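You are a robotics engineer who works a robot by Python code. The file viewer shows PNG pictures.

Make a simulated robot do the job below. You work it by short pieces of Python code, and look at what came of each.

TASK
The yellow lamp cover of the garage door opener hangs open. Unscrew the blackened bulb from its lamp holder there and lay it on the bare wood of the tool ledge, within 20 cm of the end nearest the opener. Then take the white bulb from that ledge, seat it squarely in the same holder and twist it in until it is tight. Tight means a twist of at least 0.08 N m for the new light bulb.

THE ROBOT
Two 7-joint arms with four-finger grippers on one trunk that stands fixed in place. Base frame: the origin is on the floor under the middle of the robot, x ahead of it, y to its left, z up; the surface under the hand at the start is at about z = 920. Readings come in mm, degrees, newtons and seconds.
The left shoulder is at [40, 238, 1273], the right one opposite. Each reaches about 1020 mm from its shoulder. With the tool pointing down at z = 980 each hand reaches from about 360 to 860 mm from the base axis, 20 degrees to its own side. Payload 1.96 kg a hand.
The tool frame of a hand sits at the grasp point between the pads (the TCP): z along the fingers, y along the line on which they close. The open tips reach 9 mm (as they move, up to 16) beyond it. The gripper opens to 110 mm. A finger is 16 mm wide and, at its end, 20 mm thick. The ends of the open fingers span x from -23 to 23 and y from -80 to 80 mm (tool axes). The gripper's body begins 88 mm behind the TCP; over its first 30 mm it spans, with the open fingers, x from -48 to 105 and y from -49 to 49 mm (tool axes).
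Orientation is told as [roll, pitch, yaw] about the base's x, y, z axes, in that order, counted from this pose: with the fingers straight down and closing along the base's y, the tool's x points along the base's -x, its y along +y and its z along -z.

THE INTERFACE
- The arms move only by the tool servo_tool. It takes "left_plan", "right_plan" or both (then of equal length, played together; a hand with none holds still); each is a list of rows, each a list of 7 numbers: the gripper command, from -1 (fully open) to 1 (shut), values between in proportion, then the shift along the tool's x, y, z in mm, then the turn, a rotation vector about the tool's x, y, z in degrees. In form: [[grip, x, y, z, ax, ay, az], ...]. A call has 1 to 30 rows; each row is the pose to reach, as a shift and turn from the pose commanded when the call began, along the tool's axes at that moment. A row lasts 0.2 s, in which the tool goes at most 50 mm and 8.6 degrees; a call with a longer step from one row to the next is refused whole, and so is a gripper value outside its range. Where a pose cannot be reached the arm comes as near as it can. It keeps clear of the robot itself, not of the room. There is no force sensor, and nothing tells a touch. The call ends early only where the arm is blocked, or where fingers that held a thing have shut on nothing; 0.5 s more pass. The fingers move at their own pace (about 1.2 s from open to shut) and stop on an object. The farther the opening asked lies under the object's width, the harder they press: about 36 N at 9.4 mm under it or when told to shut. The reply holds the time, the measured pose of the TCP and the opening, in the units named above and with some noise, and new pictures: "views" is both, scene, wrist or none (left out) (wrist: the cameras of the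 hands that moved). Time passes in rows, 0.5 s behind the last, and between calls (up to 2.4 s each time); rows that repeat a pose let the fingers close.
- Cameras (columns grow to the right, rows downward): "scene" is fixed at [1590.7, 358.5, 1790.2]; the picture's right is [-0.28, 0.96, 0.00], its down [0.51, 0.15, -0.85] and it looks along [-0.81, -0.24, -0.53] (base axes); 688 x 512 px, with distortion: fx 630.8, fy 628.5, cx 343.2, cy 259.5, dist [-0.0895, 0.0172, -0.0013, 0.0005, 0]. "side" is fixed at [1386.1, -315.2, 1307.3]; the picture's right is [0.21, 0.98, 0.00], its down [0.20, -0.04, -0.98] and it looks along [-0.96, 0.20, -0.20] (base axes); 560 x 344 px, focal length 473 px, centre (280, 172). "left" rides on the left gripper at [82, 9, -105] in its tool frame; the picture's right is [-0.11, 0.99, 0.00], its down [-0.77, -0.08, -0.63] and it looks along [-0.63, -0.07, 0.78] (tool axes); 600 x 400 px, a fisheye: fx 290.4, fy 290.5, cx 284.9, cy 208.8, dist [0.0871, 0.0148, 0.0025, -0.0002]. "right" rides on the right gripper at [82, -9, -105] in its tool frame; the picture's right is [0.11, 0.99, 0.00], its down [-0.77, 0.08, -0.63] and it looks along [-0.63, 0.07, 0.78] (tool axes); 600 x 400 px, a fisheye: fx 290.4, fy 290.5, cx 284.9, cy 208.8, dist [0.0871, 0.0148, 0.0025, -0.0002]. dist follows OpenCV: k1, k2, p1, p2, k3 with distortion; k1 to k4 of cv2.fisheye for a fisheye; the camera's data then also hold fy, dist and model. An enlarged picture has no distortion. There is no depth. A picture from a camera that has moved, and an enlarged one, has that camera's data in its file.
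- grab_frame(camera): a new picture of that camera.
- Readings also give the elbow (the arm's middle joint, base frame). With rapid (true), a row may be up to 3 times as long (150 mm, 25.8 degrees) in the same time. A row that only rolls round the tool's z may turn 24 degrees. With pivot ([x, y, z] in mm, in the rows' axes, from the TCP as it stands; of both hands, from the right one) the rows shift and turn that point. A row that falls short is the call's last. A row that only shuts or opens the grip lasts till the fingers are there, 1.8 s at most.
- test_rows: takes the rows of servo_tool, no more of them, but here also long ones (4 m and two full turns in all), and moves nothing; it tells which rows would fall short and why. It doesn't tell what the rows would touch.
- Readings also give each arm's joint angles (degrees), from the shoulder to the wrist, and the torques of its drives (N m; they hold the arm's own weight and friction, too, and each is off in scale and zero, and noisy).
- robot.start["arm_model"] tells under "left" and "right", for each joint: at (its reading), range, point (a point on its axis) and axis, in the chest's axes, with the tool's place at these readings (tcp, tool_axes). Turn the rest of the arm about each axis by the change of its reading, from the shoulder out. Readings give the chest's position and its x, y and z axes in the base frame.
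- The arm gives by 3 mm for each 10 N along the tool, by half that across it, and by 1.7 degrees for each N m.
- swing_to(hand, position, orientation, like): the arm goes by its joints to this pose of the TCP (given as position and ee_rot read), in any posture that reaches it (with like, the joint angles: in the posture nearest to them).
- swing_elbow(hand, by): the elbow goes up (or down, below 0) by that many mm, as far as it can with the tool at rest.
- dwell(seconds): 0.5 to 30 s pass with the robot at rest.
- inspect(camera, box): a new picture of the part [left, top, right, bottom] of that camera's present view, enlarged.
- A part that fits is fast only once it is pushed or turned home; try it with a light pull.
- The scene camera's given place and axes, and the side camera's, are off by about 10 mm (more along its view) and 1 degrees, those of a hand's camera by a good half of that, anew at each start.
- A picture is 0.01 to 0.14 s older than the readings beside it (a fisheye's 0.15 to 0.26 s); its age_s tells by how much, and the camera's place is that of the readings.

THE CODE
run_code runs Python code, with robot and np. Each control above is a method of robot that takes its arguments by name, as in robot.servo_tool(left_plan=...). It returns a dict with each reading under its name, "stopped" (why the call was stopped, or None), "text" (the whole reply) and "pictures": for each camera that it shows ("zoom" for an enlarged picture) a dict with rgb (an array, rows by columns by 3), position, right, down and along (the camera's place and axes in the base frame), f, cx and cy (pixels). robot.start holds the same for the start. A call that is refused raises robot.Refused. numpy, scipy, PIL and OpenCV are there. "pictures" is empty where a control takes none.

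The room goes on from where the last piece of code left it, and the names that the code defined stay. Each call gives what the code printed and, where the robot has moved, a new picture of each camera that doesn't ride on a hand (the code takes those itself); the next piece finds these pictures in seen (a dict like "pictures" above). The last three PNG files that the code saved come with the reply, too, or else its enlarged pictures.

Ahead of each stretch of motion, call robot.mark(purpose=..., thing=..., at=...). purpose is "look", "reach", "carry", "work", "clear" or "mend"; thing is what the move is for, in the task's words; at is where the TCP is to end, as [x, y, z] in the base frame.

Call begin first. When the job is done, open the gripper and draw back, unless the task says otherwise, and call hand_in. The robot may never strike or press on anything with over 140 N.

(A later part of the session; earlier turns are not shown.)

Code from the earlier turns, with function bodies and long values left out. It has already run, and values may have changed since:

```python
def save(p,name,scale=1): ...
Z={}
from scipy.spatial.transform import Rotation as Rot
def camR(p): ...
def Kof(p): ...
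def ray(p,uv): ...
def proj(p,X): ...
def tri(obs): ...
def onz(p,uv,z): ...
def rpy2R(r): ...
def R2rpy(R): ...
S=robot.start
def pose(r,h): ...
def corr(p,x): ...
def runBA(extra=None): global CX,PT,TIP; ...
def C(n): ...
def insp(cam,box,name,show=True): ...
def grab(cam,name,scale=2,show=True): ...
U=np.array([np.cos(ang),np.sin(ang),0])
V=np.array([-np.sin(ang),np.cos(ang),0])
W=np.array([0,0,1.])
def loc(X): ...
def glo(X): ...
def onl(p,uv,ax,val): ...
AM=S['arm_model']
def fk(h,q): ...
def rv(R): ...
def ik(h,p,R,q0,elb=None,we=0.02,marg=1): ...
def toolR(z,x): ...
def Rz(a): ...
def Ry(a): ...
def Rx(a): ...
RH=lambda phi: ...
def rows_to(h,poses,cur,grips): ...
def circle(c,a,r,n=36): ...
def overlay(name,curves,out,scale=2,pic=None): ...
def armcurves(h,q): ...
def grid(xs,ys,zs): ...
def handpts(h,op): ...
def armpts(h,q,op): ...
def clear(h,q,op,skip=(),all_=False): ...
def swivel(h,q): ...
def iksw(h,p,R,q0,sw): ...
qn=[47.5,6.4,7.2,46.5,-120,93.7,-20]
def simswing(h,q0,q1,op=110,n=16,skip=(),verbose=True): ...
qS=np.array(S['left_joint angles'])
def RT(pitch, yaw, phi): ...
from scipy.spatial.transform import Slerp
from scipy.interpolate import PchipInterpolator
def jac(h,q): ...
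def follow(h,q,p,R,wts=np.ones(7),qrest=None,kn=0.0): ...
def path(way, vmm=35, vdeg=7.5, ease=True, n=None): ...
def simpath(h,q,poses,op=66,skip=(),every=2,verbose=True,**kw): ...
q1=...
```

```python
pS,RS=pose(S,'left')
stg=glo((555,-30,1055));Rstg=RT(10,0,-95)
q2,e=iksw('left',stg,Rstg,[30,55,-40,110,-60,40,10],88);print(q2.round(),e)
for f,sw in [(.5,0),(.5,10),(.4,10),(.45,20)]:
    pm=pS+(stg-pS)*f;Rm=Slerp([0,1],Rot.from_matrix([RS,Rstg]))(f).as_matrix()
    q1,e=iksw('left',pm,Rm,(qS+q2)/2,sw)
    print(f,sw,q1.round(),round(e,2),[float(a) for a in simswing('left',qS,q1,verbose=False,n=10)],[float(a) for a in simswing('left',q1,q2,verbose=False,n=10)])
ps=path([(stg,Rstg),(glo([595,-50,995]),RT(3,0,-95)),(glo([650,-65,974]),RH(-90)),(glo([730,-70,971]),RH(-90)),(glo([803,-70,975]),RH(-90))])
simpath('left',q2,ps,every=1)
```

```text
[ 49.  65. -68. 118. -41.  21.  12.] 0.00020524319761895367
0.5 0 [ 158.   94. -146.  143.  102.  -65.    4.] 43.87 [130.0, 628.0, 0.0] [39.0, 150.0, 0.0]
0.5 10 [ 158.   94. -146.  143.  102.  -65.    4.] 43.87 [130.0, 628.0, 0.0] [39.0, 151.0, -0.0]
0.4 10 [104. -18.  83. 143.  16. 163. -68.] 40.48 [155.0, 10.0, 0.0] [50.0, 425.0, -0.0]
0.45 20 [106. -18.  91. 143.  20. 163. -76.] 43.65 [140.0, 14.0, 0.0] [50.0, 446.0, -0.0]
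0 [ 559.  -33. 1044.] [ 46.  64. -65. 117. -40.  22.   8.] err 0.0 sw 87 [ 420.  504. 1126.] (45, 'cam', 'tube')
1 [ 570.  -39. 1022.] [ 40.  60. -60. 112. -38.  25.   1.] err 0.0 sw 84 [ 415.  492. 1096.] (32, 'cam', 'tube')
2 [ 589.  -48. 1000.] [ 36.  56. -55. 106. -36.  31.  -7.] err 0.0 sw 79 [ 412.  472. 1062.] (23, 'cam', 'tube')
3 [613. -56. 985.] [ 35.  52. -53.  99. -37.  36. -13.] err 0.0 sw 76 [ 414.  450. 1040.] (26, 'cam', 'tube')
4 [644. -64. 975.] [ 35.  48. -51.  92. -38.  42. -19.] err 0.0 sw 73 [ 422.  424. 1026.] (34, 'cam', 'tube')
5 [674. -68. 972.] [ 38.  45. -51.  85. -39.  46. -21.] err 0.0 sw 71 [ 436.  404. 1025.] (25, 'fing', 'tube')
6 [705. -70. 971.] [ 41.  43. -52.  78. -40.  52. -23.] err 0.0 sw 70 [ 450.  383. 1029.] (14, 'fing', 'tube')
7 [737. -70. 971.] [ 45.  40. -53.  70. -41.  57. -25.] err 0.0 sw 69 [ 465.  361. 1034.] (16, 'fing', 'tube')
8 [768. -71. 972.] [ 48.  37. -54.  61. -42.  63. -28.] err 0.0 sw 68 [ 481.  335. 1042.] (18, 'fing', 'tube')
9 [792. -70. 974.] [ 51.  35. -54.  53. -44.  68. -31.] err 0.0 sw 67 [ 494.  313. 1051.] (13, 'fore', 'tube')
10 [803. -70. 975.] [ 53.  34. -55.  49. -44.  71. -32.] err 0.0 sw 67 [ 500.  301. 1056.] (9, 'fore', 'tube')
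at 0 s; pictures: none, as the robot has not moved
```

```python
from scipy.optimize import minimize
def swingcost(h,qs):
    L=0;A_=0;J=0
    for a,b in zip(qs[:-1],qs[1:]):
        T=[fk(h,a+(b-a)*s_)[:2] for s_ in np.linspace(0,1,7)]
        L+=sum(np.linalg.norm(T[i+1][0]-T[i][0]) for i in range(6))
        A_+=sum(np.degrees(np.linalg.norm(rv(T[i][1].T@T[i+1][1]))) for i in range(6))
        J+=np.sum((b-a)**2)
    return L,A_,np.sqrt(J*(len(qs)-1))
print(swingcost('left',[qS,q2]))
rg=np.array(AM['left']['range'])
s=minimize(lambda q:np.dot(swingcost('left',[qS,q,q2]),[1,1.5,4]),(qS+q2)/2,bounds=list(zip(rg[:,0]+8,rg[:,1]-8)),options={'maxiter':40})
q1=s.x;print(q1.round(),swingcost('left',[qS,q1,q2]),swivel('left',q1))
print(simswing('left',qS,q1,n=8));print(simswing('left',q1,q2,n=8))
```

```text
(np.float64(1218.4380686034658), np.float64(216.93386570733924), np.float64(200.0800165931642))
[ 35.  26.  -2. 119. -38. 117.  -0.] (np.float64(843.8577110964975), np.float64(226.6810772010886), np.float64(233.9571835821098)) 22.28625728645991
0.0 [ 435.  332. 1254.] dev 0 elb [ 511.   14. 1371.] (211, 'elbow', 'hangN')
0.12 [ 399.  358. 1261.] dev 45 elb [ 532.   39. 1311.] (205, 'elbow', 'railtop')
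0.25 [ 367.  370. 1279.] dev 82 elb [ 544.   68. 1251.] (153, 'elbow', 'railtop')
0.38 [ 343.  368. 1305.] dev 109 elb [ 546.   99. 1191.] (123, 'elbow', 'railtop')
0.5 [ 330.  349. 1332.] dev 122 elb [ 539.  134. 1133.] (121, 'elbow', 'railtop')
0.62 [ 329.  316. 1352.] dev 119 elb [ 522.  172. 1080.] (123, 'elbow', 'gate')
0.75 [ 338.  271. 1359.] dev 97 elb [ 498.  212. 1033.] (82, 'elbow', 'gate')
0.88 [ 352.  220. 1347.] dev 57 elb [466. 254. 994.] (34, 'elbow', 'gate')
1.0 [ 366.  168. 1312.] dev 0 elb [429. 297. 963.] (7, 'elbow', 'gate')
(np.float64(7.0), np.float64(122.0), np.float64(0.0))
0.0 [ 366.  168. 1312.] dev 0 elb [429. 297. 963.] (7, 'elbow', 'gate')
0.12 [ 370.  109. 1322.] dev 53 elb [440. 324. 984.] (12, 'elbow', 'post')
0.25 [ 379.   53. 1315.] dev 95 elb [ 447.  351. 1005.] (31, 'elbow', 'post')
0.38 [ 395.    3. 1294.] dev 124 elb [ 451.  378. 1027.] (51, 'elbow', 'post')
0.5 [ 418.  -36. 1259.] dev 135 elb [ 452.  405. 1049.] (76, 'elbow', 'post')
0.62 [ 447.  -62. 1214.] dev 128 elb [ 450.  432. 1072.] (104, 'wrist', 'railtop')
0.75 [ 481.  -70. 1163.] dev 103 elb [ 444.  458. 1096.] (90, 'cam', 'railtop')
0.88 [ 518.  -59. 1108.] dev 59 elb [ 435.  484. 1119.] (65, 'cam', 'railtop')
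1.0 [ 555.  -30. 1055.] dev 0 elb [ 422.  509. 1142.] (50, 'cam', 'railtop')
(np.float64(7.0), np.float64(135.0), np.float64(0.0))
at 0 s; pictures: none, as the robot has not moved
```

```python
def cost(q):
    c=np.dot(swingcost('left',[qS,q,q2]),[1,1.5,4])
    zmin=min(fk('left',a+(b-a)*s_)[2][3][2] for a,b in((qS,q),(q,q2)) for s_ in np.linspace(0,1,5))
    return c+max(0,1035-zmin)**2*.5
s=minimize(cost,(qS+q2)/2,bounds=list(zip(rg[:,0]+8,rg[:,1]-8)),options={'maxiter':60})
q1=s.x;print(q1.round(),swingcost('left',[qS,q1,q2]),swivel('left',q1))
print(simswing('left',qS,q1,n=8));print(simswing('left',q1,q2,n=8))
```

```text
[ 45.  33.  -6. 124. -40. 116.  -1.] (np.float64(889.204206618073), np.float64(217.85039021746132), np.float64(228.25615450707102)) 27.54438783908805
0.0 [ 435.  332. 1254.] dev 0 elb [ 511.   14. 1371.] (211, 'elbow', 'hangN')
0.12 [ 393.  361. 1266.] dev 52 elb [ 534.   46. 1322.] (213, 'elbow', 'railtop')
0.25 [ 355.  374. 1289.] dev 94 elb [ 549.   80. 1272.] (165, 'elbow', 'railtop')
0.38 [ 324.  370. 1318.] dev 123 elb [ 555.  117. 1223.] (130, 'elbow', 'railtop')
0.5 [ 304.  349. 1347.] dev 135 elb [ 554.  157. 1175.] (116, 'elbow', 'railtop')
0.62 [ 297.  314. 1370.] dev 127 elb [ 544.  198. 1131.] (118, 'upper', 'railtop')
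0.75 [ 301.  268. 1380.] dev 101 elb [ 528.  240. 1093.] (129, 'elbow', 'railtop')
0.88 [ 313.  216. 1371.] dev 58 elb [ 506.  284. 1060.] (98, 'elbow', 'gate')
1.0 [ 328.  166. 1341.] dev 0 elb [ 479.  327. 1035.] (63, 'elbow', 'post')
(np.float64(63.0), np.float64(135.0), np.float64(0.0))
0.0 [ 328.  166. 1341.] dev 0 elb [ 479.  327. 1035.] (63, 'elbow', 'post')
0.12 [ 337.  111. 1344.] dev 48 elb [ 478.  351. 1047.] (73, 'elbow', 'post')
0.25 [ 353.   58. 1333.] dev 86 elb [ 475.  375. 1059.] (84, 'elbow', 'post')
0.38 [ 377.   10. 1310.] dev 113 elb [ 471.  398. 1072.] (97, 'elbow', 'post')
0.5 [ 407.  -28. 1274.] dev 124 elb [ 465.  421. 1085.] (117, 'elbow', 'post')
0.62 [ 442.  -53. 1228.] dev 119 elb [ 457.  444. 1099.] (124, 'wrist', 'railtop')
0.75 [ 480.  -63. 1174.] dev 96 elb [ 447.  466. 1112.] (97, 'cam', 'railtop')
0.88 [ 519.  -56. 1115.] dev 56 elb [ 435.  488. 1127.] (66, 'cam', 'railtop')
1.0 [ 555.  -30. 1055.] dev 0 elb [ 422.  509. 1142.] (50, 'cam', 'railtop')
(np.float64(50.0), np.float64(124.0), np.float64(0.0))
at 0 s; pictures: none, as the robot has not moved
```

```python
def cost2(q):
    c=np.dot(swingcost('left',[qS,q,q2]),[1,1.0,1.5])
    zmin=min(fk('left',a+(b-a)*s_)[2][3][2] for a,b in((qS,q),(q,q2)) for s_ in np.linspace(0,1,5))
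    return c+max(0,1035-zmin)**2*.5
for x0 in ([45,33,-6,110,-40,130,0],[60,10,10,100,-30,140,0],[35,50,-20,115,-70,110,0]):
    s=minimize(cost2,np.array(x0,float),bounds=list(zip(rg[:,0]+8,rg[:,1]-8)),options={'maxiter':60})
    q=s.x;print(q.round(),round(s.fun),swingcost('left',[qS,q,q2]),swivel('left',q),loc(fk('left',q)[0]).round())
    print(simswing('left',qS,q,n=8,verbose=False),simswing('left',q,q2,n=8,verbose=False))
```

```text
[ 44.  35.   2. 116. -66. 156. -14.] 1400 (np.float64(756.1014950542251), np.float64(216.95882434243583), np.float64(284.36960036587396)) 23.162167552550187 [ 377.  229. 1292.]
(np.float64(65.0), np.float64(105.0), np.float64(0.0)) (np.float64(50.0), np.float64(120.0), np.float64(0.0))
[ 44.  35.   2. 116. -66. 156. -14.] 1400 (np.float64(756.1000591627151), np.float64(216.9597395612151), np.float64(284.3700572664728)) 23.164303251931642 [ 377.  229. 1292.]
(np.float64(65.0), np.float64(105.0), np.float64(0.0)) (np.float64(50.0), np.float64(120.0), np.float64(0.0))
[ 44.  35.   2. 116. -66. 156. -14.] 1400 (np.float64(756.101315013542), np.float64(216.96213287198947), np.float64(284.3675642468147)) 23.164459631310287 [ 377.  229. 1292.]
(np.float64(65.0), np.float64(105.0), np.float64(0.0)) (np.float64(50.0), np.float64(120.0), np.float64(0.0))
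at 0 s; pictures: none, as the robot has not moved
```

```python
q1=np.array([44,35,0,116,-61,146,-12.])
print(simswing('left',qS,q1,n=8,verbose=False),simswing('left',q1,q2,n=8,verbose=False))
LOG=[]
CMD={'left':pose(S,'left'),'right':pose(S,'right')};GR={'left':-1.,'right':-1.}
def status(r,h='left'):
    global LAST
    LAST=r;LOG.append({k:v for k,v in r.items() if k!='pictures'})
    p,R=pose(r,h);q=np.array(r[h+'_joint angles'])
    print('t',r['time'],'stop',r['stopped'],h,'loc',loc(p).round(1),'err',(loc(p-CMD[h][0])).round(1),np.degrees(rv(CMD[h][1].T@R)).round(1),'open',r[h+'_opening'])
    print('   q',q,'sw %.0f'%swivel(h,q),'elb',loc(r[h+'_elbow']).round(),'tq',r[h+'_joint torques'],clear(h,q,r[h+'_opening'],all_=True))
def swing(h,p,R,like):
    r=robot.swing_to(hand=h,position=[float(a) for a in p],orientation=[float(a) for a in R2rpy(R)],like=[float(a) for a in like])
    CMD[h]=(np.array(p),R);status(r,h);return r
robot.mark(purpose='reach',thing='blackened bulb',at=[float(a) for a in PT['dark']])
p1,R1=fk('left',q1)[:2];R1=Rot.from_matrix(R1).as_matrix()
r=swing('left',p1,R1,q1)
print(r['text'])
if np.abs(np.array(r['left_joint angles'])-q1).max()<12:
    r=swing('left',stg,Rstg,q2)
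grab('left','l1')
```

```text
(np.float64(64.0), np.float64(117.0), np.float64(0.0)) (np.float64(50.0), np.float64(119.0), np.float64(0.0))
t 9.5 stop None left loc [ 374.3  206.2 1298.3] err [-0.3  0.2 -0.8] [-0.1  0.  -0.2] open 110.0
   q [ -35.3  124.4   23.8  116.   -54.5  141.2 -103.8] sw 121 elb [ 419.  477. 1468.] tq [18.65, 15.92, 10.0, -1.48, 1.11, 1.43, -0.03] [(201, 'wrist', 'railtop'), (217, 'wrist', 'trolley'), (219, 'neck', 'railtop')]
time: 9.5
left_position: [274.4, 327.6, 1298.3]
left_ee_rot: [81.9, 17.9, 112.4]
left_opening: 110.0
left_joint angles: [-35.3, 124.4, 23.8, 116.0, -54.5, 141.2, -103.8]
left_joint torques: [18.65, 15.92, 10.0, -1.48, 1.11, 1.43, -0.03]
left_elbow: [217.8, 596.3, 1468.4]
right_position: [454.2, -517.3, 1191.2]
right_ee_rot: [0.0, 0.0, -20.3]
right_opening: 110.1
right_joint angles: [98.7, -11.5, 77.1, 108.0, 32.7, 126.1, 57.2]
right_joint torques: [28.76, -0.17, -11.11, -1.96, -0.14, 0.04, 0.07]
right_elbow: [475.9, -179.9, 1348.3]
chest position: [0.1, -0.3, 1272.0]
chest axes: [[1.0, 0.0, 0.0001], [0.0, 1.0, 0.0], [-0.0001, 0.0, 1.0]]
at 9 s; pictures: scene, side, l1.png
```

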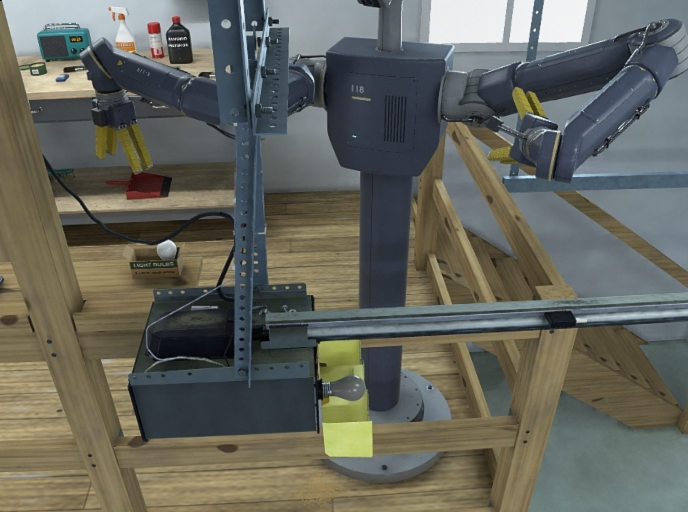

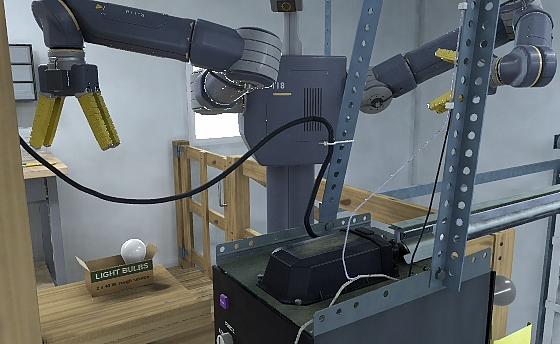

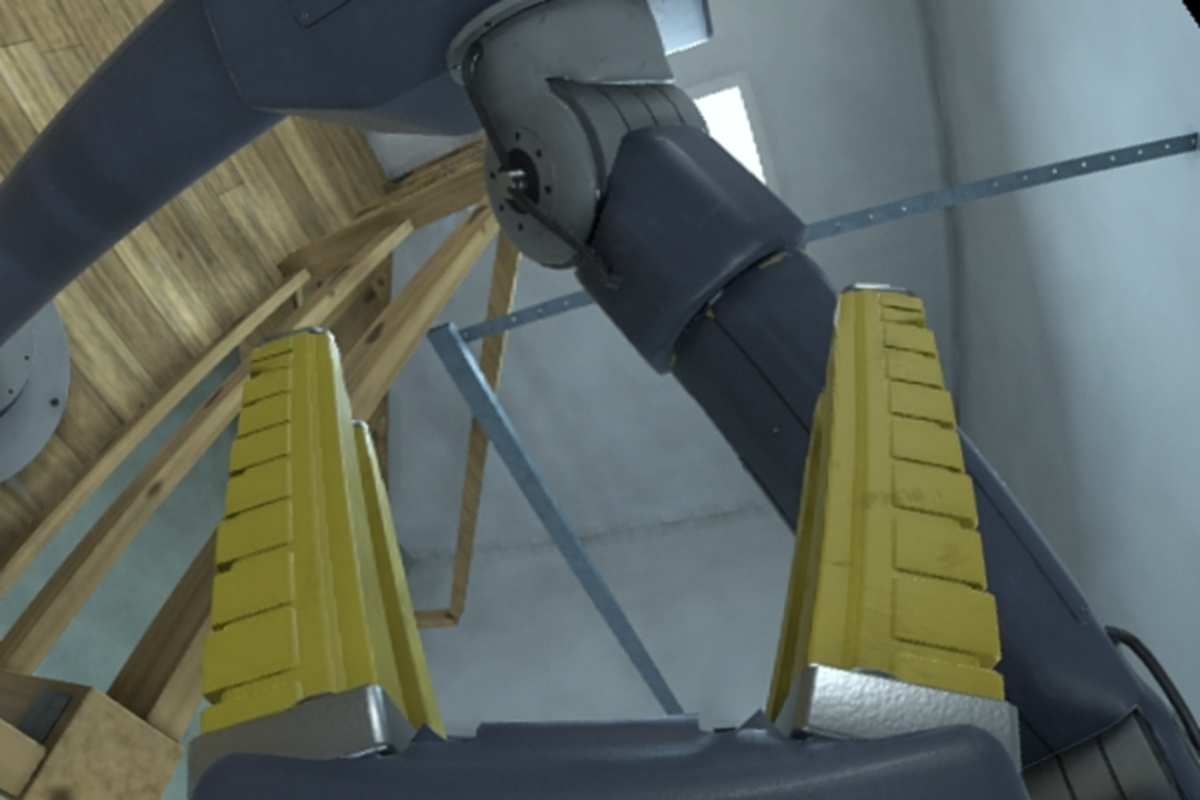

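```python
def segd(P,a,b):
    d=b-a;k=np.clip((P-a)@d/(d@d),0,1);return np.linalg.norm(P-a-np.outer(k,d),axis=1)
def selfd(h,q,op=110):
    t,R,P,A=fk(h,q);hp=handpts(h,op);o=[]
    for k in hp:
        X=hp[k][0]@R.T+t
        o.append((round(segd(X,P[1],P[3]).min()-52),k,'upper'));o.append((round(segd(X,P[3],P[5]).min()-40),k,'fore'))
    return sorted(o)[:2]
qN=np.array(LAST['left_joint angles'])
print(fk('left',qN)[0],LAST['left_position'])
for s_ in np.linspace(0,1,6): print(selfd('left',qS+(q1-qS)*s_),selfd('left',qS+(qN-qS)*s_))
print(simswing('left',qS,qN,n=8))
for st,pitch in [((555,-30,1055),10),((555,-30,1120),10),((555,20,1120),20),((555,60,1120),30)]:
  for sw in (80,90,100,110):
    q,e=iksw('left',glo(st),RT(pitch,0,-95),q2,sw)
    print(st,pitch,sw,q.round(),round(e,2),[float(a) for a in simswing('left',qN,q,verbose=False,n=10)],min(selfd('left',qN+(q-qN)*s_)[0] for s_ in np.linspace(0,1,11)))
```

```text
[ 275.209  326.884 1298.066] [274.4, 327.6, 1298.3]
[(25, 'body', 'fore'), (65, 'cam', 'fore')] [(25, 'body', 'fore'), (65, 'cam', 'fore')]
[(22, 'body', 'fore'), (65, 'cam', 'fore')] [(28, 'body', 'fore'), (66, 'cam', 'fore')]
[(19, 'body', 'fore'), (65, 'cam', 'fore')] [(30, 'body', 'fore'), (66, 'cam', 'fore')]
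[(17, 'body', 'fore'), (52, 'fing', 'upper')] [(29, 'body', 'fore'), (66, 'cam', 'fore')]
[(15, 'body', 'fore'), (51, 'fing', 'upper')] [(25, 'body', 'fore'), (66, 'cam', 'fore')]
[(14, 'body', 'fore'), (62, 'fing', 'fore')] [(16, 'body', 'fore'), (65, 'cam', 'fore')]
0.0 [ 435.  332. 1254.] dev 0 elb [ 511.   14. 1371.] (211, 'elbow', 'hangN')
0.12 [ 360.  409. 1222.] dev 112 elb [ 560.  131. 1243.] (137, 'elbow', 'railtop')
0.25 [ 281.  455. 1243.] dev 197 elb [ 542.  266. 1136.] (117, 'elbow', 'railtop')
0.38 [ 229.  462. 1304.] dev 249 elb [ 475.  402. 1084.] (121, 'elbow', 'post')
0.5 [ 218.  431. 1372.] dev 263 elb [ 392.  517. 1102.] (162, 'elbow', 'post')
0.62 [ 246.  373. 1416.] dev 235 elb [ 328.  591. 1183.] (264, 'upper', 'siderail')
0.75 [ 296.  305. 1417.] dev 173 elb [ 310.  609. 1298.] (323, 'upper', 'siderail')
0.88 [ 344.  245. 1373.] dev 90 elb [ 344.  569. 1405.] (292, 'wrist', 'railtop')
1.0 [ 375.  205. 1298.] dev 0 elb [ 417.  477. 1468.] (201, 'wrist', 'railtop')
(np.float64(117.0), np.float64(263.0), np.float64(-33.0))
(555, -30, 1055) 10 80 [ 37.  62. -52. 118. -60.  27.  25.] 0.0 [50.0, 156.0, -21.0] (16, 'body', 'fore')
(555, -30, 1055) 10 90 [ 52.  66. -72. 118. -36.  20.   7.] 0.0 [50.0, 131.0, -2.0] (16, 'body', 'fore')
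(555, -30, 1055) 10 100 [ 71.  67. -96. 118.   1.  17. -26.] 0.0 [50.0, 90.0, -0.0] (16, 'body', 'fore')
(555, -30, 1055) 10 110 [  88.   64. -118.  118.   33.   21.  -58.] 0.0 [50.0, 70.0, 0.0] (16, 'body', 'fore')
(555, -30, 1120) 10 80 [ 46.  65. -54. 122. -63.  27.  37.] 0.0 [55.0, 162.0, -46.0] (16, 'body', 'fore')
(555, -30, 1120) 10 90 [ 64.  68. -77. 122. -40.  19.  19.] 0.0 [55.0, 138.0, -22.0] (16, 'body', 'fore')
(555, -30, 1120) 10 100 [  85.   68. -103.  122.   -1.   16.  -16.] 0.0 [55.0, 89.0, -0.0] (16, 'body', 'fore')
(555, -30, 1120) 10 110 [ 102.   65. -125.  122.   34.   20.  -51.] 0.0 [55.0, 60.0, 0.0] (16, 'body', 'fore')
(555, 20, 1120) 20 80 [ 44.  70. -47. 124. -74.  40.  44.] 0.0 [60.0, 154.0, -38.0] (16, 'body', 'fore')
(555, 20, 1120) 20 90 [ 67.  74. -75. 124. -60.  30.  36.] 0.0 [60.0, 149.0, -31.0] (16, 'body', 'fore')
(555, 20, 1120) 20 100 [  95.   74. -109.  124.  -38.   23.   20.] 0.0 [60.0, 132.0, -16.0] (16, 'body', 'fore')
(555, 20, 1120) 20 110 [ 116.   70. -135.  124.   -6.   19.   -9.] 0.0 [60.0, 96.0, 0.0] (16, 'body', 'fore')
(555, 60, 1120) 30 80 [ 46.  74. -45. 124. -81.  52.  46.] 0.0 [69.0, 145.0, -30.0] (16, 'body', 'fore')
(555, 60, 1120) 30 90 [ 74.  78. -79. 124. -71.  42.  43.] 0.0 [69.0, 150.0, -30.0] (16, 'body', 'fore')
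(555, 60, 1120) 30 100 [ 110.   77. -119.  124.  -56.   33.   34.] 0.0 [69.0, 148.0, -28.0] (16, 'body', 'fore')
(555, 60, 1120) 30 110 [ 130.   71. -146.  124.  -35.   26.   18.] 0.0 [69.0, 128.0, -16.0] (16, 'body', 'fore')
at 9 s; pictures: none, as the robot has not moved
```

```python
stg=glo((550,10,1075));Rstg=RT(10,0,-95)
q2,e=iksw('left',stg,Rstg,q2,95);print(q2.round(),e)
chk=simswing('left',qN,q2,n=8);print(chk)
ps=path([(stg,Rstg),(glo([595,-40,995]),RT(3,0,-95)),(glo([650,-65,974]),RH(-90)),(glo([730,-70,971]),RH(-90)),(glo([803,-70,975]),RH(-90))])
simpath('left',q2,ps,every=2)
if chk[0]>45 and chk[1]<160:
    r=swing('left',stg,Rstg,q2)
    grab('left','l2')
```

```text
[ 58.  72. -78. 121. -23.  23.  -5.] 0.00020427044754751198
0.0 [ 375.  205. 1298.] dev 0 elb [ 417.  477. 1468.] (201, 'wrist', 'railtop')
0.12 [ 380.  230. 1261.] dev 44 elb [ 371.  528. 1454.] (201, 'wrist', 'railtop')
0.25 [ 393.  240. 1220.] dev 77 elb [ 334.  568. 1422.] (190, 'wrist', 'railtop')
0.38 [ 414.  233. 1180.] dev 98 elb [ 310.  596. 1377.] (171, 'wrist', 'railtop')
0.5 [ 441.  210. 1145.] dev 104 elb [ 301.  611. 1326.] (150, 'wrist', 'railtop')
0.62 [ 472.  173. 1117.] dev 95 elb [ 308.  611. 1275.] (120, 'cam', 'railtop')
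0.75 [ 502.  125. 1096.] dev 73 elb [ 331.  598. 1232.] (85, 'cam', 'railtop')
0.88 [ 529.   69. 1083.] dev 39 elb [ 365.  573. 1202.] (66, 'cam', 'railtop')
1.0 [ 550.   10. 1075.] dev 0 elb [ 406.  539. 1189.] (56, 'cam', 'railtop')
(np.float64(56.0), np.float64(104.0), np.float64(-0.0))
0 [ 552.    4. 1064.] [ 55.  71. -76. 119. -21.  23.  -8.] err 0.0 sw 94 [ 409.  533. 1178.] (52, 'cam', 'railtop')
2 [ 573.  -24. 1017.] [ 46.  63. -70. 111. -18.  26. -19.] err 0.0 sw 90 [ 421.  501. 1122.] (30, 'cam', 'tube')
4 [614. -50. 984.] [ 43.  55. -66.  99. -19.  34. -27.] err 0.0 sw 85 [ 433.  459. 1077.] (26, 'cam', 'tube')
6 [673. -70. 973.] [ 46.  48. -65.  85. -22.  43. -32.] err 0.0 sw 81 [ 456.  412. 1061.] (26, 'fing', 'tube')
8 [737. -70. 971.] [ 51.  43. -67.  70. -25.  54. -34.] err 0.0 sw 80 [ 482.  370. 1067.] (15, 'wrist', 'tube')
10 [792. -70. 974.] [ 56.  37. -68.  53. -29.  66. -37.] err 0.0 sw 79 [ 506.  320. 1077.] (3, 'fore', 'tube')
11 [803. -70. 975.] [ 58.  36. -69.  49. -30.  69. -38.] err 0.0 sw 79 [ 511.  308. 1080.] (-2, 'fore', 'tube')
t 14.5 stop None left loc [ 550.8   10.3 1075. ] err [0.8 0.3 0. ] [-0.1 -0.2 -0.1] open 110.0
   q [ 55.2  72.  -74.6 120.5 -25.7  23.   -2.6] sw 94 elb [ 403.  540. 1182.] tq [17.67, 11.58, 11.58, 4.59, 0.22, 0.64, 0.12] [(56, 'cam', 'railtop'), (57, 'cam', 'tube'), (86, 'cam', 'trolley')]
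at 14 s; pictures: scene, side, l2.png
```

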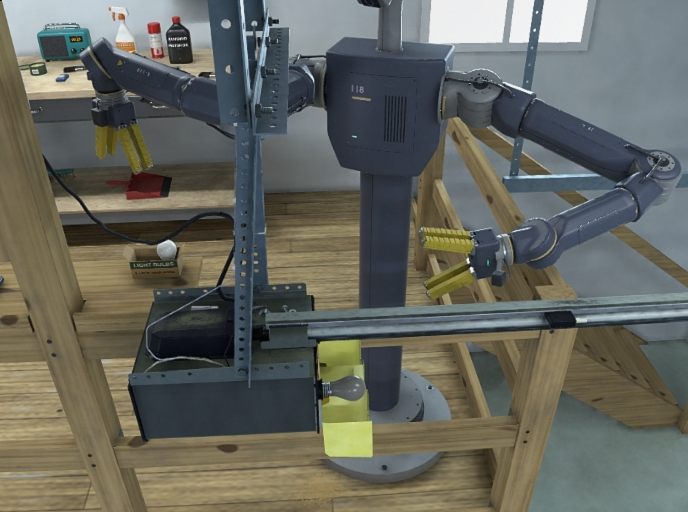

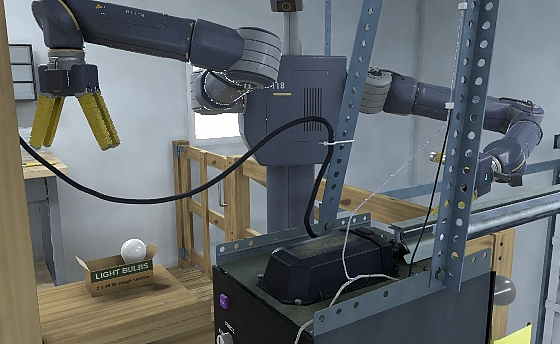

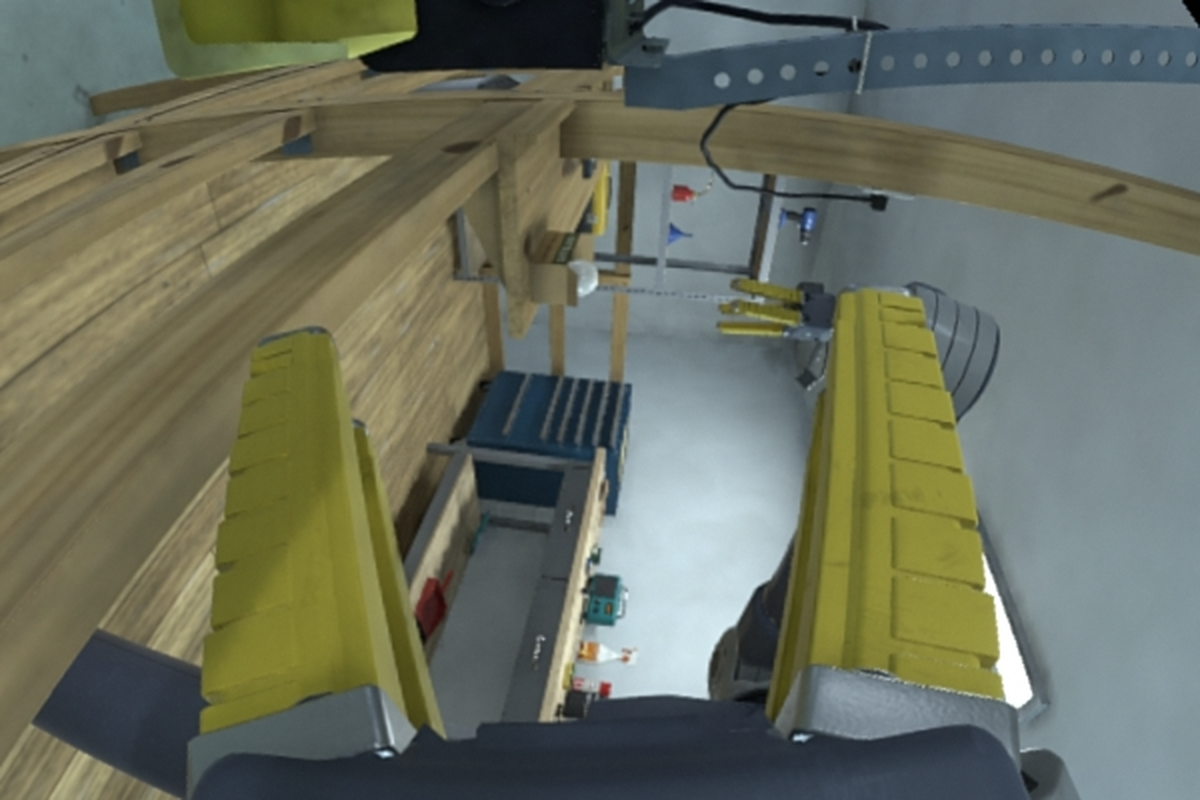

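```python
def g_of(op): return float(np.clip(1-op/55.,-1,1))
def go(h,poses,op=None,views='none',**kw):
    if op is None: gs=[GR[h]]*len(poses)
    else: gs=[g_of(o) for o in np.broadcast_to(op,len(poses))]
    rows=rows_to(h,poses,CMD[h],gs)
    a={h+'_plan':rows};a.update(kw)
    if views!='none': a['views']=views
    r=robot.servo_tool(**a)
    if r['stopped'] is None: CMD[h]=poses[-1];GR[h]=gs[-1]
    else: print(r['text']);CMD[h]=pose(r,h)
    status(r,h);return r
def test(h,poses):
    r=robot.test_rows(**{h+'_plan':rows_to(h,poses,CMD[h],[GR[h]]*len(poses))});print(r['text']);return r
insp('scene',[405,200,565,310],'s_lg2',False);Z['s_lg2']['hp']=pose(LAST,'left')
ps=path([CMD['left'],(glo([595,-40,995]),RT(3,0,-93)),(glo([655,-62,972]),RH(-90))],vmm=35)
test('left',ps)
simpath('left',np.array(LAST['left_joint angles']),ps,op=np.linspace(100,66,len(ps)),every=2)
r=go('left',ps,op=66)
grab('left','l3');Z['l3']['hp']=pose(LAST,'left')
insp('scene',[380,240,580,390],'s_lg3')
save(Z['s_lg2'],'s_lg2.png',1.5)
```

```text
every row is in reach
0 [ 552.    3. 1063.] [ 53.  70. -73. 119. -24.  23.  -6.] err 0.0 sw 93 [ 408.  533. 1172.] (53, 'cam', 'railtop')
2 [ 574.  -27. 1015.] [ 43.  62. -67. 111. -22.  26. -17.] err 0.0 sw 89 [ 418.  498. 1112.] (29, 'cam', 'tube')
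4 [620. -49. 982.] [ 41.  54. -63.  98. -23.  36. -26.] err 0.0 sw 83 [ 430.  455. 1068.] (26, 'cam', 'tube')
6 [655. -62. 972.] [ 42.  50. -62.  89. -24.  42. -30.] err 0.0 sw 80 [ 443.  425. 1054.] (37, 'cam', 'tube')
t 16.3 stop None left loc [655.  -61.3 972.8] err [-0.   0.7  0.8] [ 0.  -0.1 -0.1] open 67.2
   q [ 42.7  49.8 -62.8  88.6 -23.   41.8 -30.8] sw 81 elb [ 442.  426. 1059.] tq [24.62, 10.89, 12.25, 6.08, 0.77, 0.9, 0.08] [(38, 'cam', 'tube'), (39, 'body', 'tube'), (39, 'fing', 'tube')]
at 16 s; pictures: scene, side, l3.png, s_lg3.png, s_lg2.png
```

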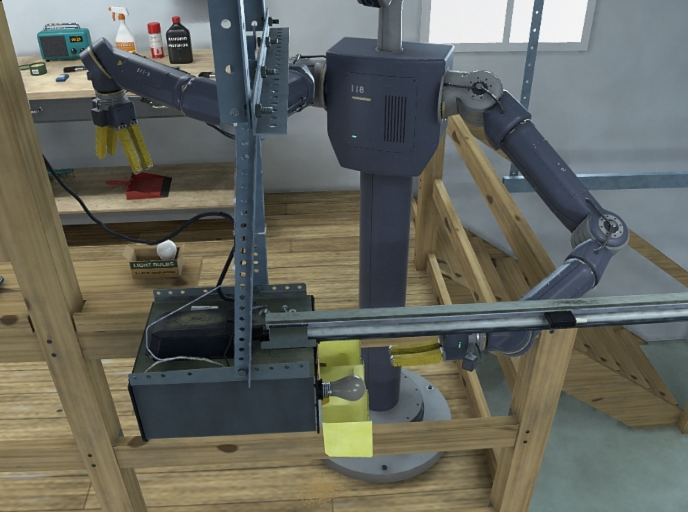

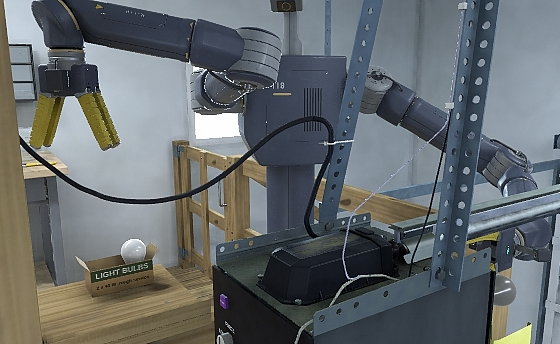

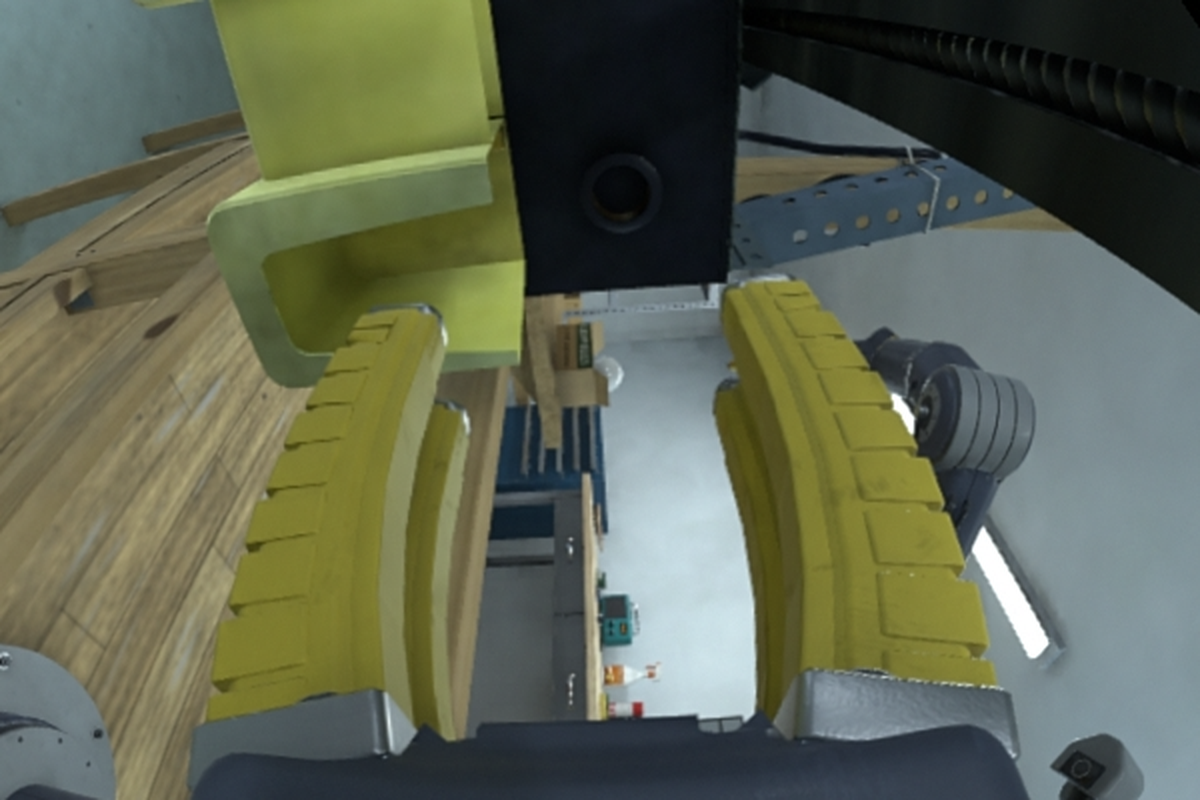

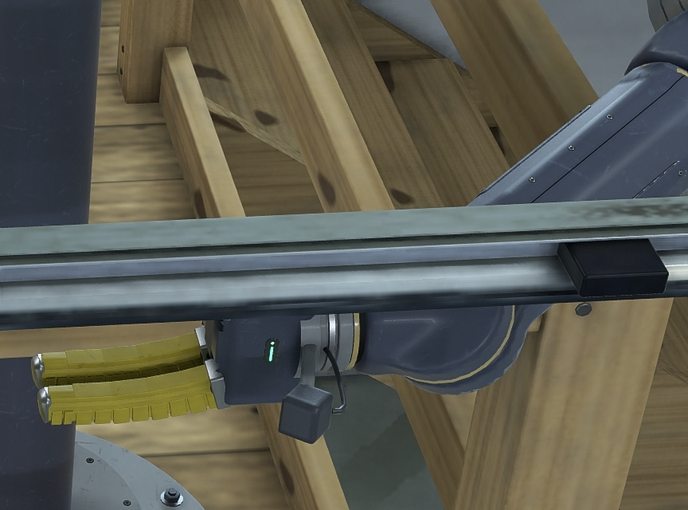

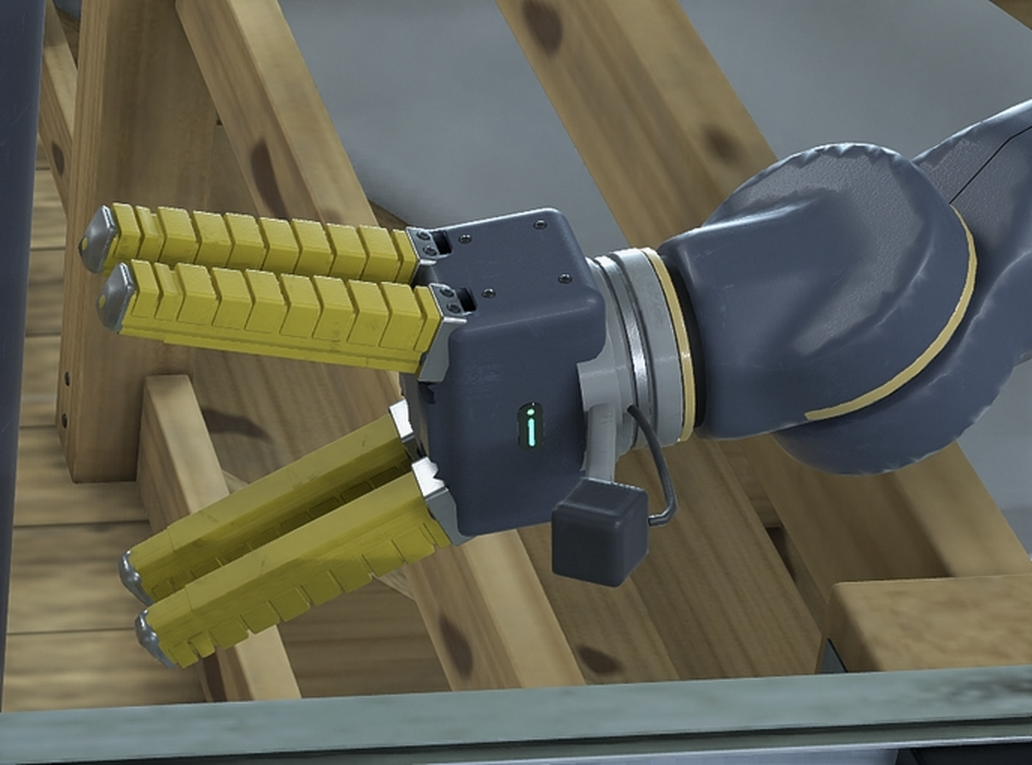

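```python
def handpts(h,op):
    sg=1 if h=='left' else -1;o={}
    o['body']=(np.vstack([grid([-30,-15,0,15,30],[-49,-25,0,25,49],[-88,-110,-140]),grid([-48],[-20,20],[-88,-130])]),0)
    o['cam']=(grid([60,82,105],np.array([-10,9,28])*sg,[-95,-115,-135]),0)
    f=[]
    for s_ in np.linspace(0,1,7):
        z=-88+s_*(88+(16 if op<85 else 11));yi=24+33*s_+(op/2-57)*s_**2;yo=yi+24
        f.append(grid([-23,-8,8,23],[-yo,-yi,yi,yo],[z]))
    o['fing']=(np.vstack(f),0);return o
qN=np.array(LAST['left_joint angles'])
for end in [(780,-70,966),(790,-70,964),(800,-75,962),(785,-80,966)]:
    ps=path([CMD['left'],(glo([730,-68,967]),RH(-90)),(glo(end),RH(-90))],vmm=30)
    q,w=simpath('left',qN,ps,verbose=False);print(end,w,round(swivel('left',q)),fk('left',q)[2][3][2].round())
    for sw in (20,30,35,40,50):
        qq,e=iksw('left',glo(end),RH(-90),q,sw)
        ps2=path([(glo(end),RH(-90)),(glo([803,-95,988]),RH(-30)),(glo([803.5,-115,992]),RH(0)),(glo([803.5,-172,992]),RH(0))],vmm=20)
        qe,w2=simpath('left',qq,ps2,verbose=False,skip=('cover',))
        print('   ',sw,'elbz',fk('left',qq)[2][3][2].round(),clear('left',qq,66),'then',w2,round(swivel('left',qe)),qe.round())
# pure roll: does the elbow drift?
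ps3=[(glo([803.5,-172,992]),RH(-a)) for a in np.arange(15,271,15)]
simpath('left',qe,ps3,op=45,every=3)
cl=C('l3')
for uv in [(490/2,203/2),(490/2,147/2),(503/2,122/2),(520/2,360/2),(208/2,225/2),(487/2,115/2)]: print('cover',uv,onl(cl,uv,1,-131),onl(cl,uv,1,-220))
print('holder2',onl(cl,(622/2,193/2),1,-218))
```

```text
(780, -70, 966) (14, 'fing', 'tube', 2) 78 1068.0
    20 elbz 966.0 (8, 'elbow', 'gate') then (10, 'elbow', 'gate', 0) 17 [  48.   12.  -10.   46.  -99.   83. -111.]
    30 elbz 976.0 (13, 'elbow', 'gate') then (13, 'fore', 'tube', 15) 24 [  49.   15.  -17.   46.  -91.   79. -110.]
    35 elbz 983.0 (17, 'elbow', 'gate') then (12, 'fore', 'tube', 15) 28 [  49.   16.  -20.   46.  -87.   78. -111.]
    40 elbz 990.0 (21, 'elbow', 'gate') then (11, 'fore', 'tube', 15) 31 [  50.   17.  -24.   46.  -83.   76. -111.]
    50 elbz 1007.0 (28, 'fing', 'tube') then (8, 'fore', 'tube', 16) 38 [  51.   19.  -31.   46.  -75.   73. -111.]
(790, -70, 964) (13, 'fore', 'tube', 6) 78 1069.0
    20 elbz 976.0 (15, 'elbow', 'gate') then (14, 'fore', 'tube', 15) 17 [  48.   12.  -10.   46.  -99.   83. -111.]
    30 elbz 985.0 (18, 'elbow', 'gate') then (13, 'fore', 'tube', 15) 24 [  49.   15.  -17.   46.  -91.   79. -110.]
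    35 elbz 991.0 (22, 'elbow', 'gate') then (12, 'fore', 'tube', 15) 28 [  49.   16.  -20.   46.  -87.   78. -111.]
    40 elbz 998.0 (28, 'elbow', 'gate') then (11, 'fore', 'tube', 15) 31 [  50.   17.  -24.   46.  -83.   76. -111.]
    50 elbz 1014.0 (32, 'fore', 'tube') then (8, 'fore', 'tube', 16) 38 [  51.   19.  -31.   46.  -75.   73. -111.]
(800, -75, 962) (11, 'fore', 'tube', 6) 78 1071.0
    20 elbz 987.0 (23, 'elbow', 'gate') then (14, 'fore', 'tube', 15) 17 [  48.   12.  -10.   46.  -99.   83. -111.]
    30 elbz 995.0 (27, 'elbow', 'gate') then (13, 'fore', 'tube', 15) 24 [  49.   15.  -17.   46.  -91.   79. -110.]
    35 elbz 1001.0 (31, 'elbow', 'gate') then (12, 'fore', 'tube', 15) 28 [  49.   16.  -21.   46.  -87.   78. -111.]
    40 elbz 1007.0 (36, 'fore', 'tube') then (11, 'fore', 'tube', 15) 32 [  50.   17.  -24.   46.  -83.   76. -111.]
    50 elbz 1021.0 (31, 'fore', 'tube') then (8, 'fore', 'tube', 16) 39 [  51.   19.  -31.   46.  -74.   73. -111.]
(785, -80, 966) (13, 'fore', 'tube', 6) 78 1068.0
    20 elbz 972.0 (14, 'elbow', 'gate') then (14, 'elbow', 'gate', 0) 18 [  48.   12.  -11.   46.  -99.   83. -111.]
    30 elbz 981.0 (15, 'elbow', 'gate') then (13, 'fore', 'tube', 15) 25 [  49.   15.  -17.   46.  -91.   79. -110.]
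    35 elbz 988.0 (19, 'elbow', 'gate') then (12, 'fore', 'tube', 15) 28 [  49.   16.  -21.   46.  -87.   78. -111.]
    40 elbz 995.0 (24, 'elbow', 'gate') then (11, 'fore', 'tube', 15) 31 [  50.   17.  -24.   46.  -83.   76. -111.]
    50 elbz 1011.0 (31, 'fing', 'tube') then (8, 'fore', 'tube', 16) 39 [  51.   19.  -31.   46.  -74.   73. -111.]
0 [ 804. -172.  992.] [ 51.  19. -32.  46. -73.  72. -97.] err 0.0 sw 39 [ 493.  203. 1027.] (8, 'fore', 'tube')
3 [ 804. -172.  992.] [ 51.  20. -35.  46. -70.  71. -52.] err 0.0 sw 42 [ 496.  207. 1030.] (-12, 'fing', 'cover')
6 [ 804. -172.  992.] [ 52.  21. -38.  46. -66.  70.  -8.] err 0.0 sw 45 [ 498.  211. 1034.] (-12, 'fing', 'cover')
9 [ 804. -172.  992.] [ 53.  22. -42.  46. -62.  68.  36.] err 0.0 sw 49 [ 501.  216. 1040.] (-1, 'fing', 'cover')
12 [ 804. -172.  992.] [ 54.  23. -46.  46. -57.  67.  80.] err 0.0 sw 53 [ 505.  221. 1046.] (1, 'fore', 'tube')
15 [ 804. -172.  992.] [ 55.  24. -51.  46. -50.  65. 124.] err 0.0 sw 58 [ 510.  226. 1054.] (-12, 'fing', 'cover')
17 [ 804. -172.  992.] [ 57.  25. -55.  46. -46.  64. 152.] err 0.0 sw 62 [ 513.  229. 1060.] (-8, 'fing', 'cover')
cover (245.0, 101.5) [ 688.2 -131.   946.8] [ 660.6 -220.   931.1]
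cover (245.0, 73.5) [ 706.1 -131.   949.8] [ 687.2 -220.   935.5]
cover (251.5, 61.0) [ 713.2 -131.   954.9] [ 697.8 -220.   943.2]
cover (260.0, 180.0) [ 627.4 -131.   947.5] [ 570.  -220.   932.1]
cover (104.0, 112.5) [ 697.3 -131.   845.5] [ 674.1 -220.   780.2]
cover (243.5, 57.5) [ 715.9 -131.   950.5] [ 701.9 -220.   936.5]
holder2 [ 659.6 -218.   993.7]
at 16 s; pictures: none, as the robot has not moved
```

```python
Z['l3']['op']=67.2
insp('left',[190,40,400,180],'l3z',False);Z['l3z']['hp']=Z['l3']['hp']
ps=path([CMD['left'],(glo([730,-66,965]),RH(-90)),(glo([800,-75,961]),RH(-90))],vmm=28)
test('left',ps)
r=go('left',ps)
grab('left','l4');Z['l4']['hp']=pose(LAST,'left')
insp('left',[170,50,420,220],'l4z');Z['l4z']['hp']=pose(LAST,'left')
insp('scene',[310,290,590,480],'s4')
```

```text
every row is in reach
t 18.3 stop None left loc [799.8 -74.4 960.9] err [-0.2  0.6 -0.1] [-0.  -0.  -0.1] open 67.2
   q [ 55.8  34.4 -66.1  47.8 -32.3  69.8 -38. ] sw 77 elb [ 507.  297. 1067.] tq [31.55, 7.78, 9.26, 5.19, 1.23, 1.1, 0.09] [(13, 'fore', 'tube'), (36, 'fore', 'railtop'), (39, 'fore', 'trolley')]
at 18 s; pictures: scene, side, l4.png, l4z.png, s4.png
```

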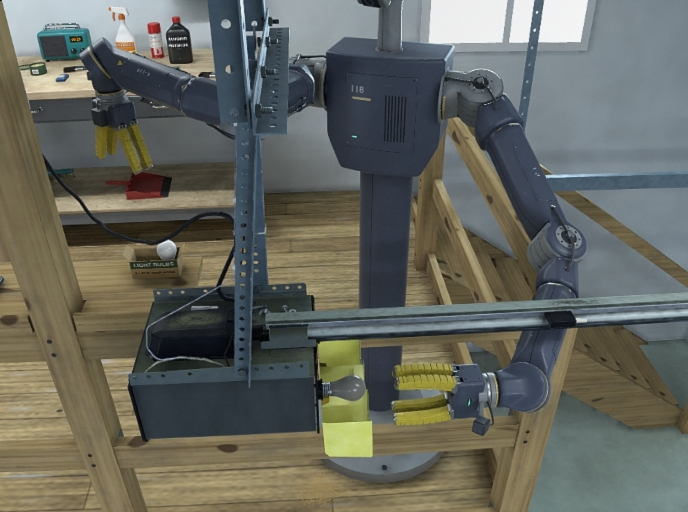

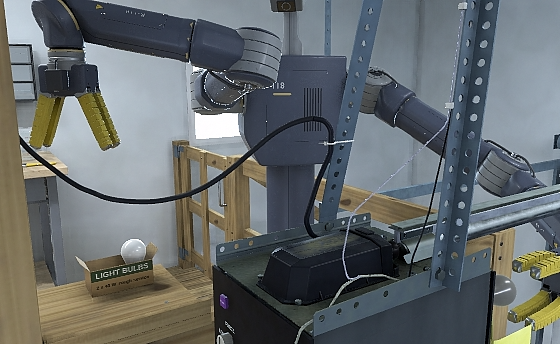

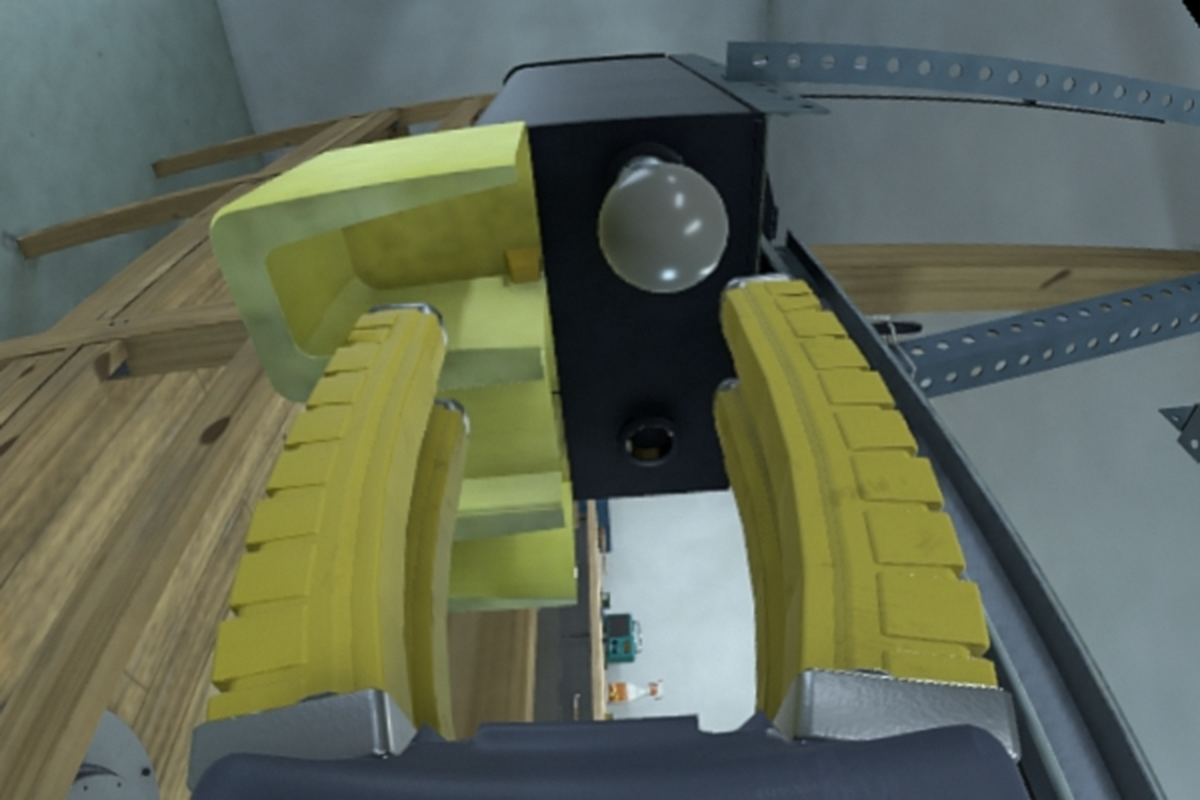

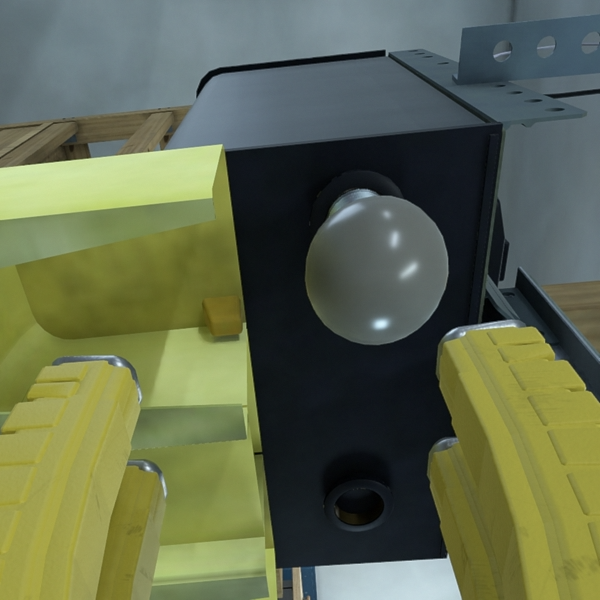

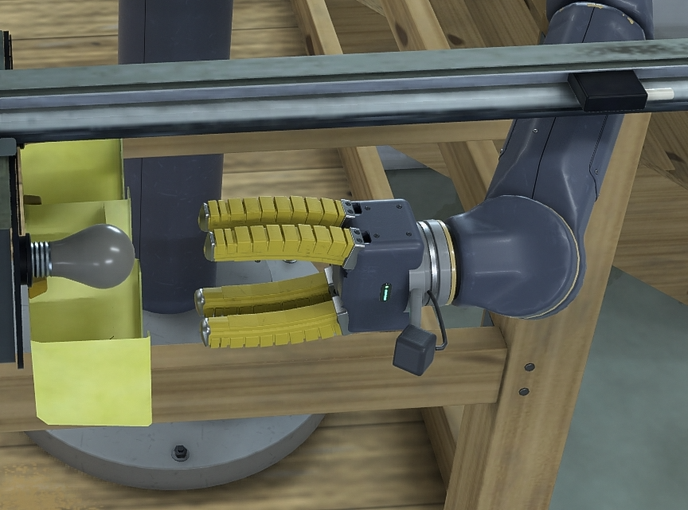

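```python
p=insp('scene',[318,355,433,440],'s4z',False);save(p,'s4z.png',2)
p=insp('side',[480,240,560,344],'d4z',False);save(p,'d4z.png',2.5)
save(Z['l3z'],'l3z.png',1.5)
```

```text
at 18 s; pictures: s4z.png, d4z.png, l3z.png
```

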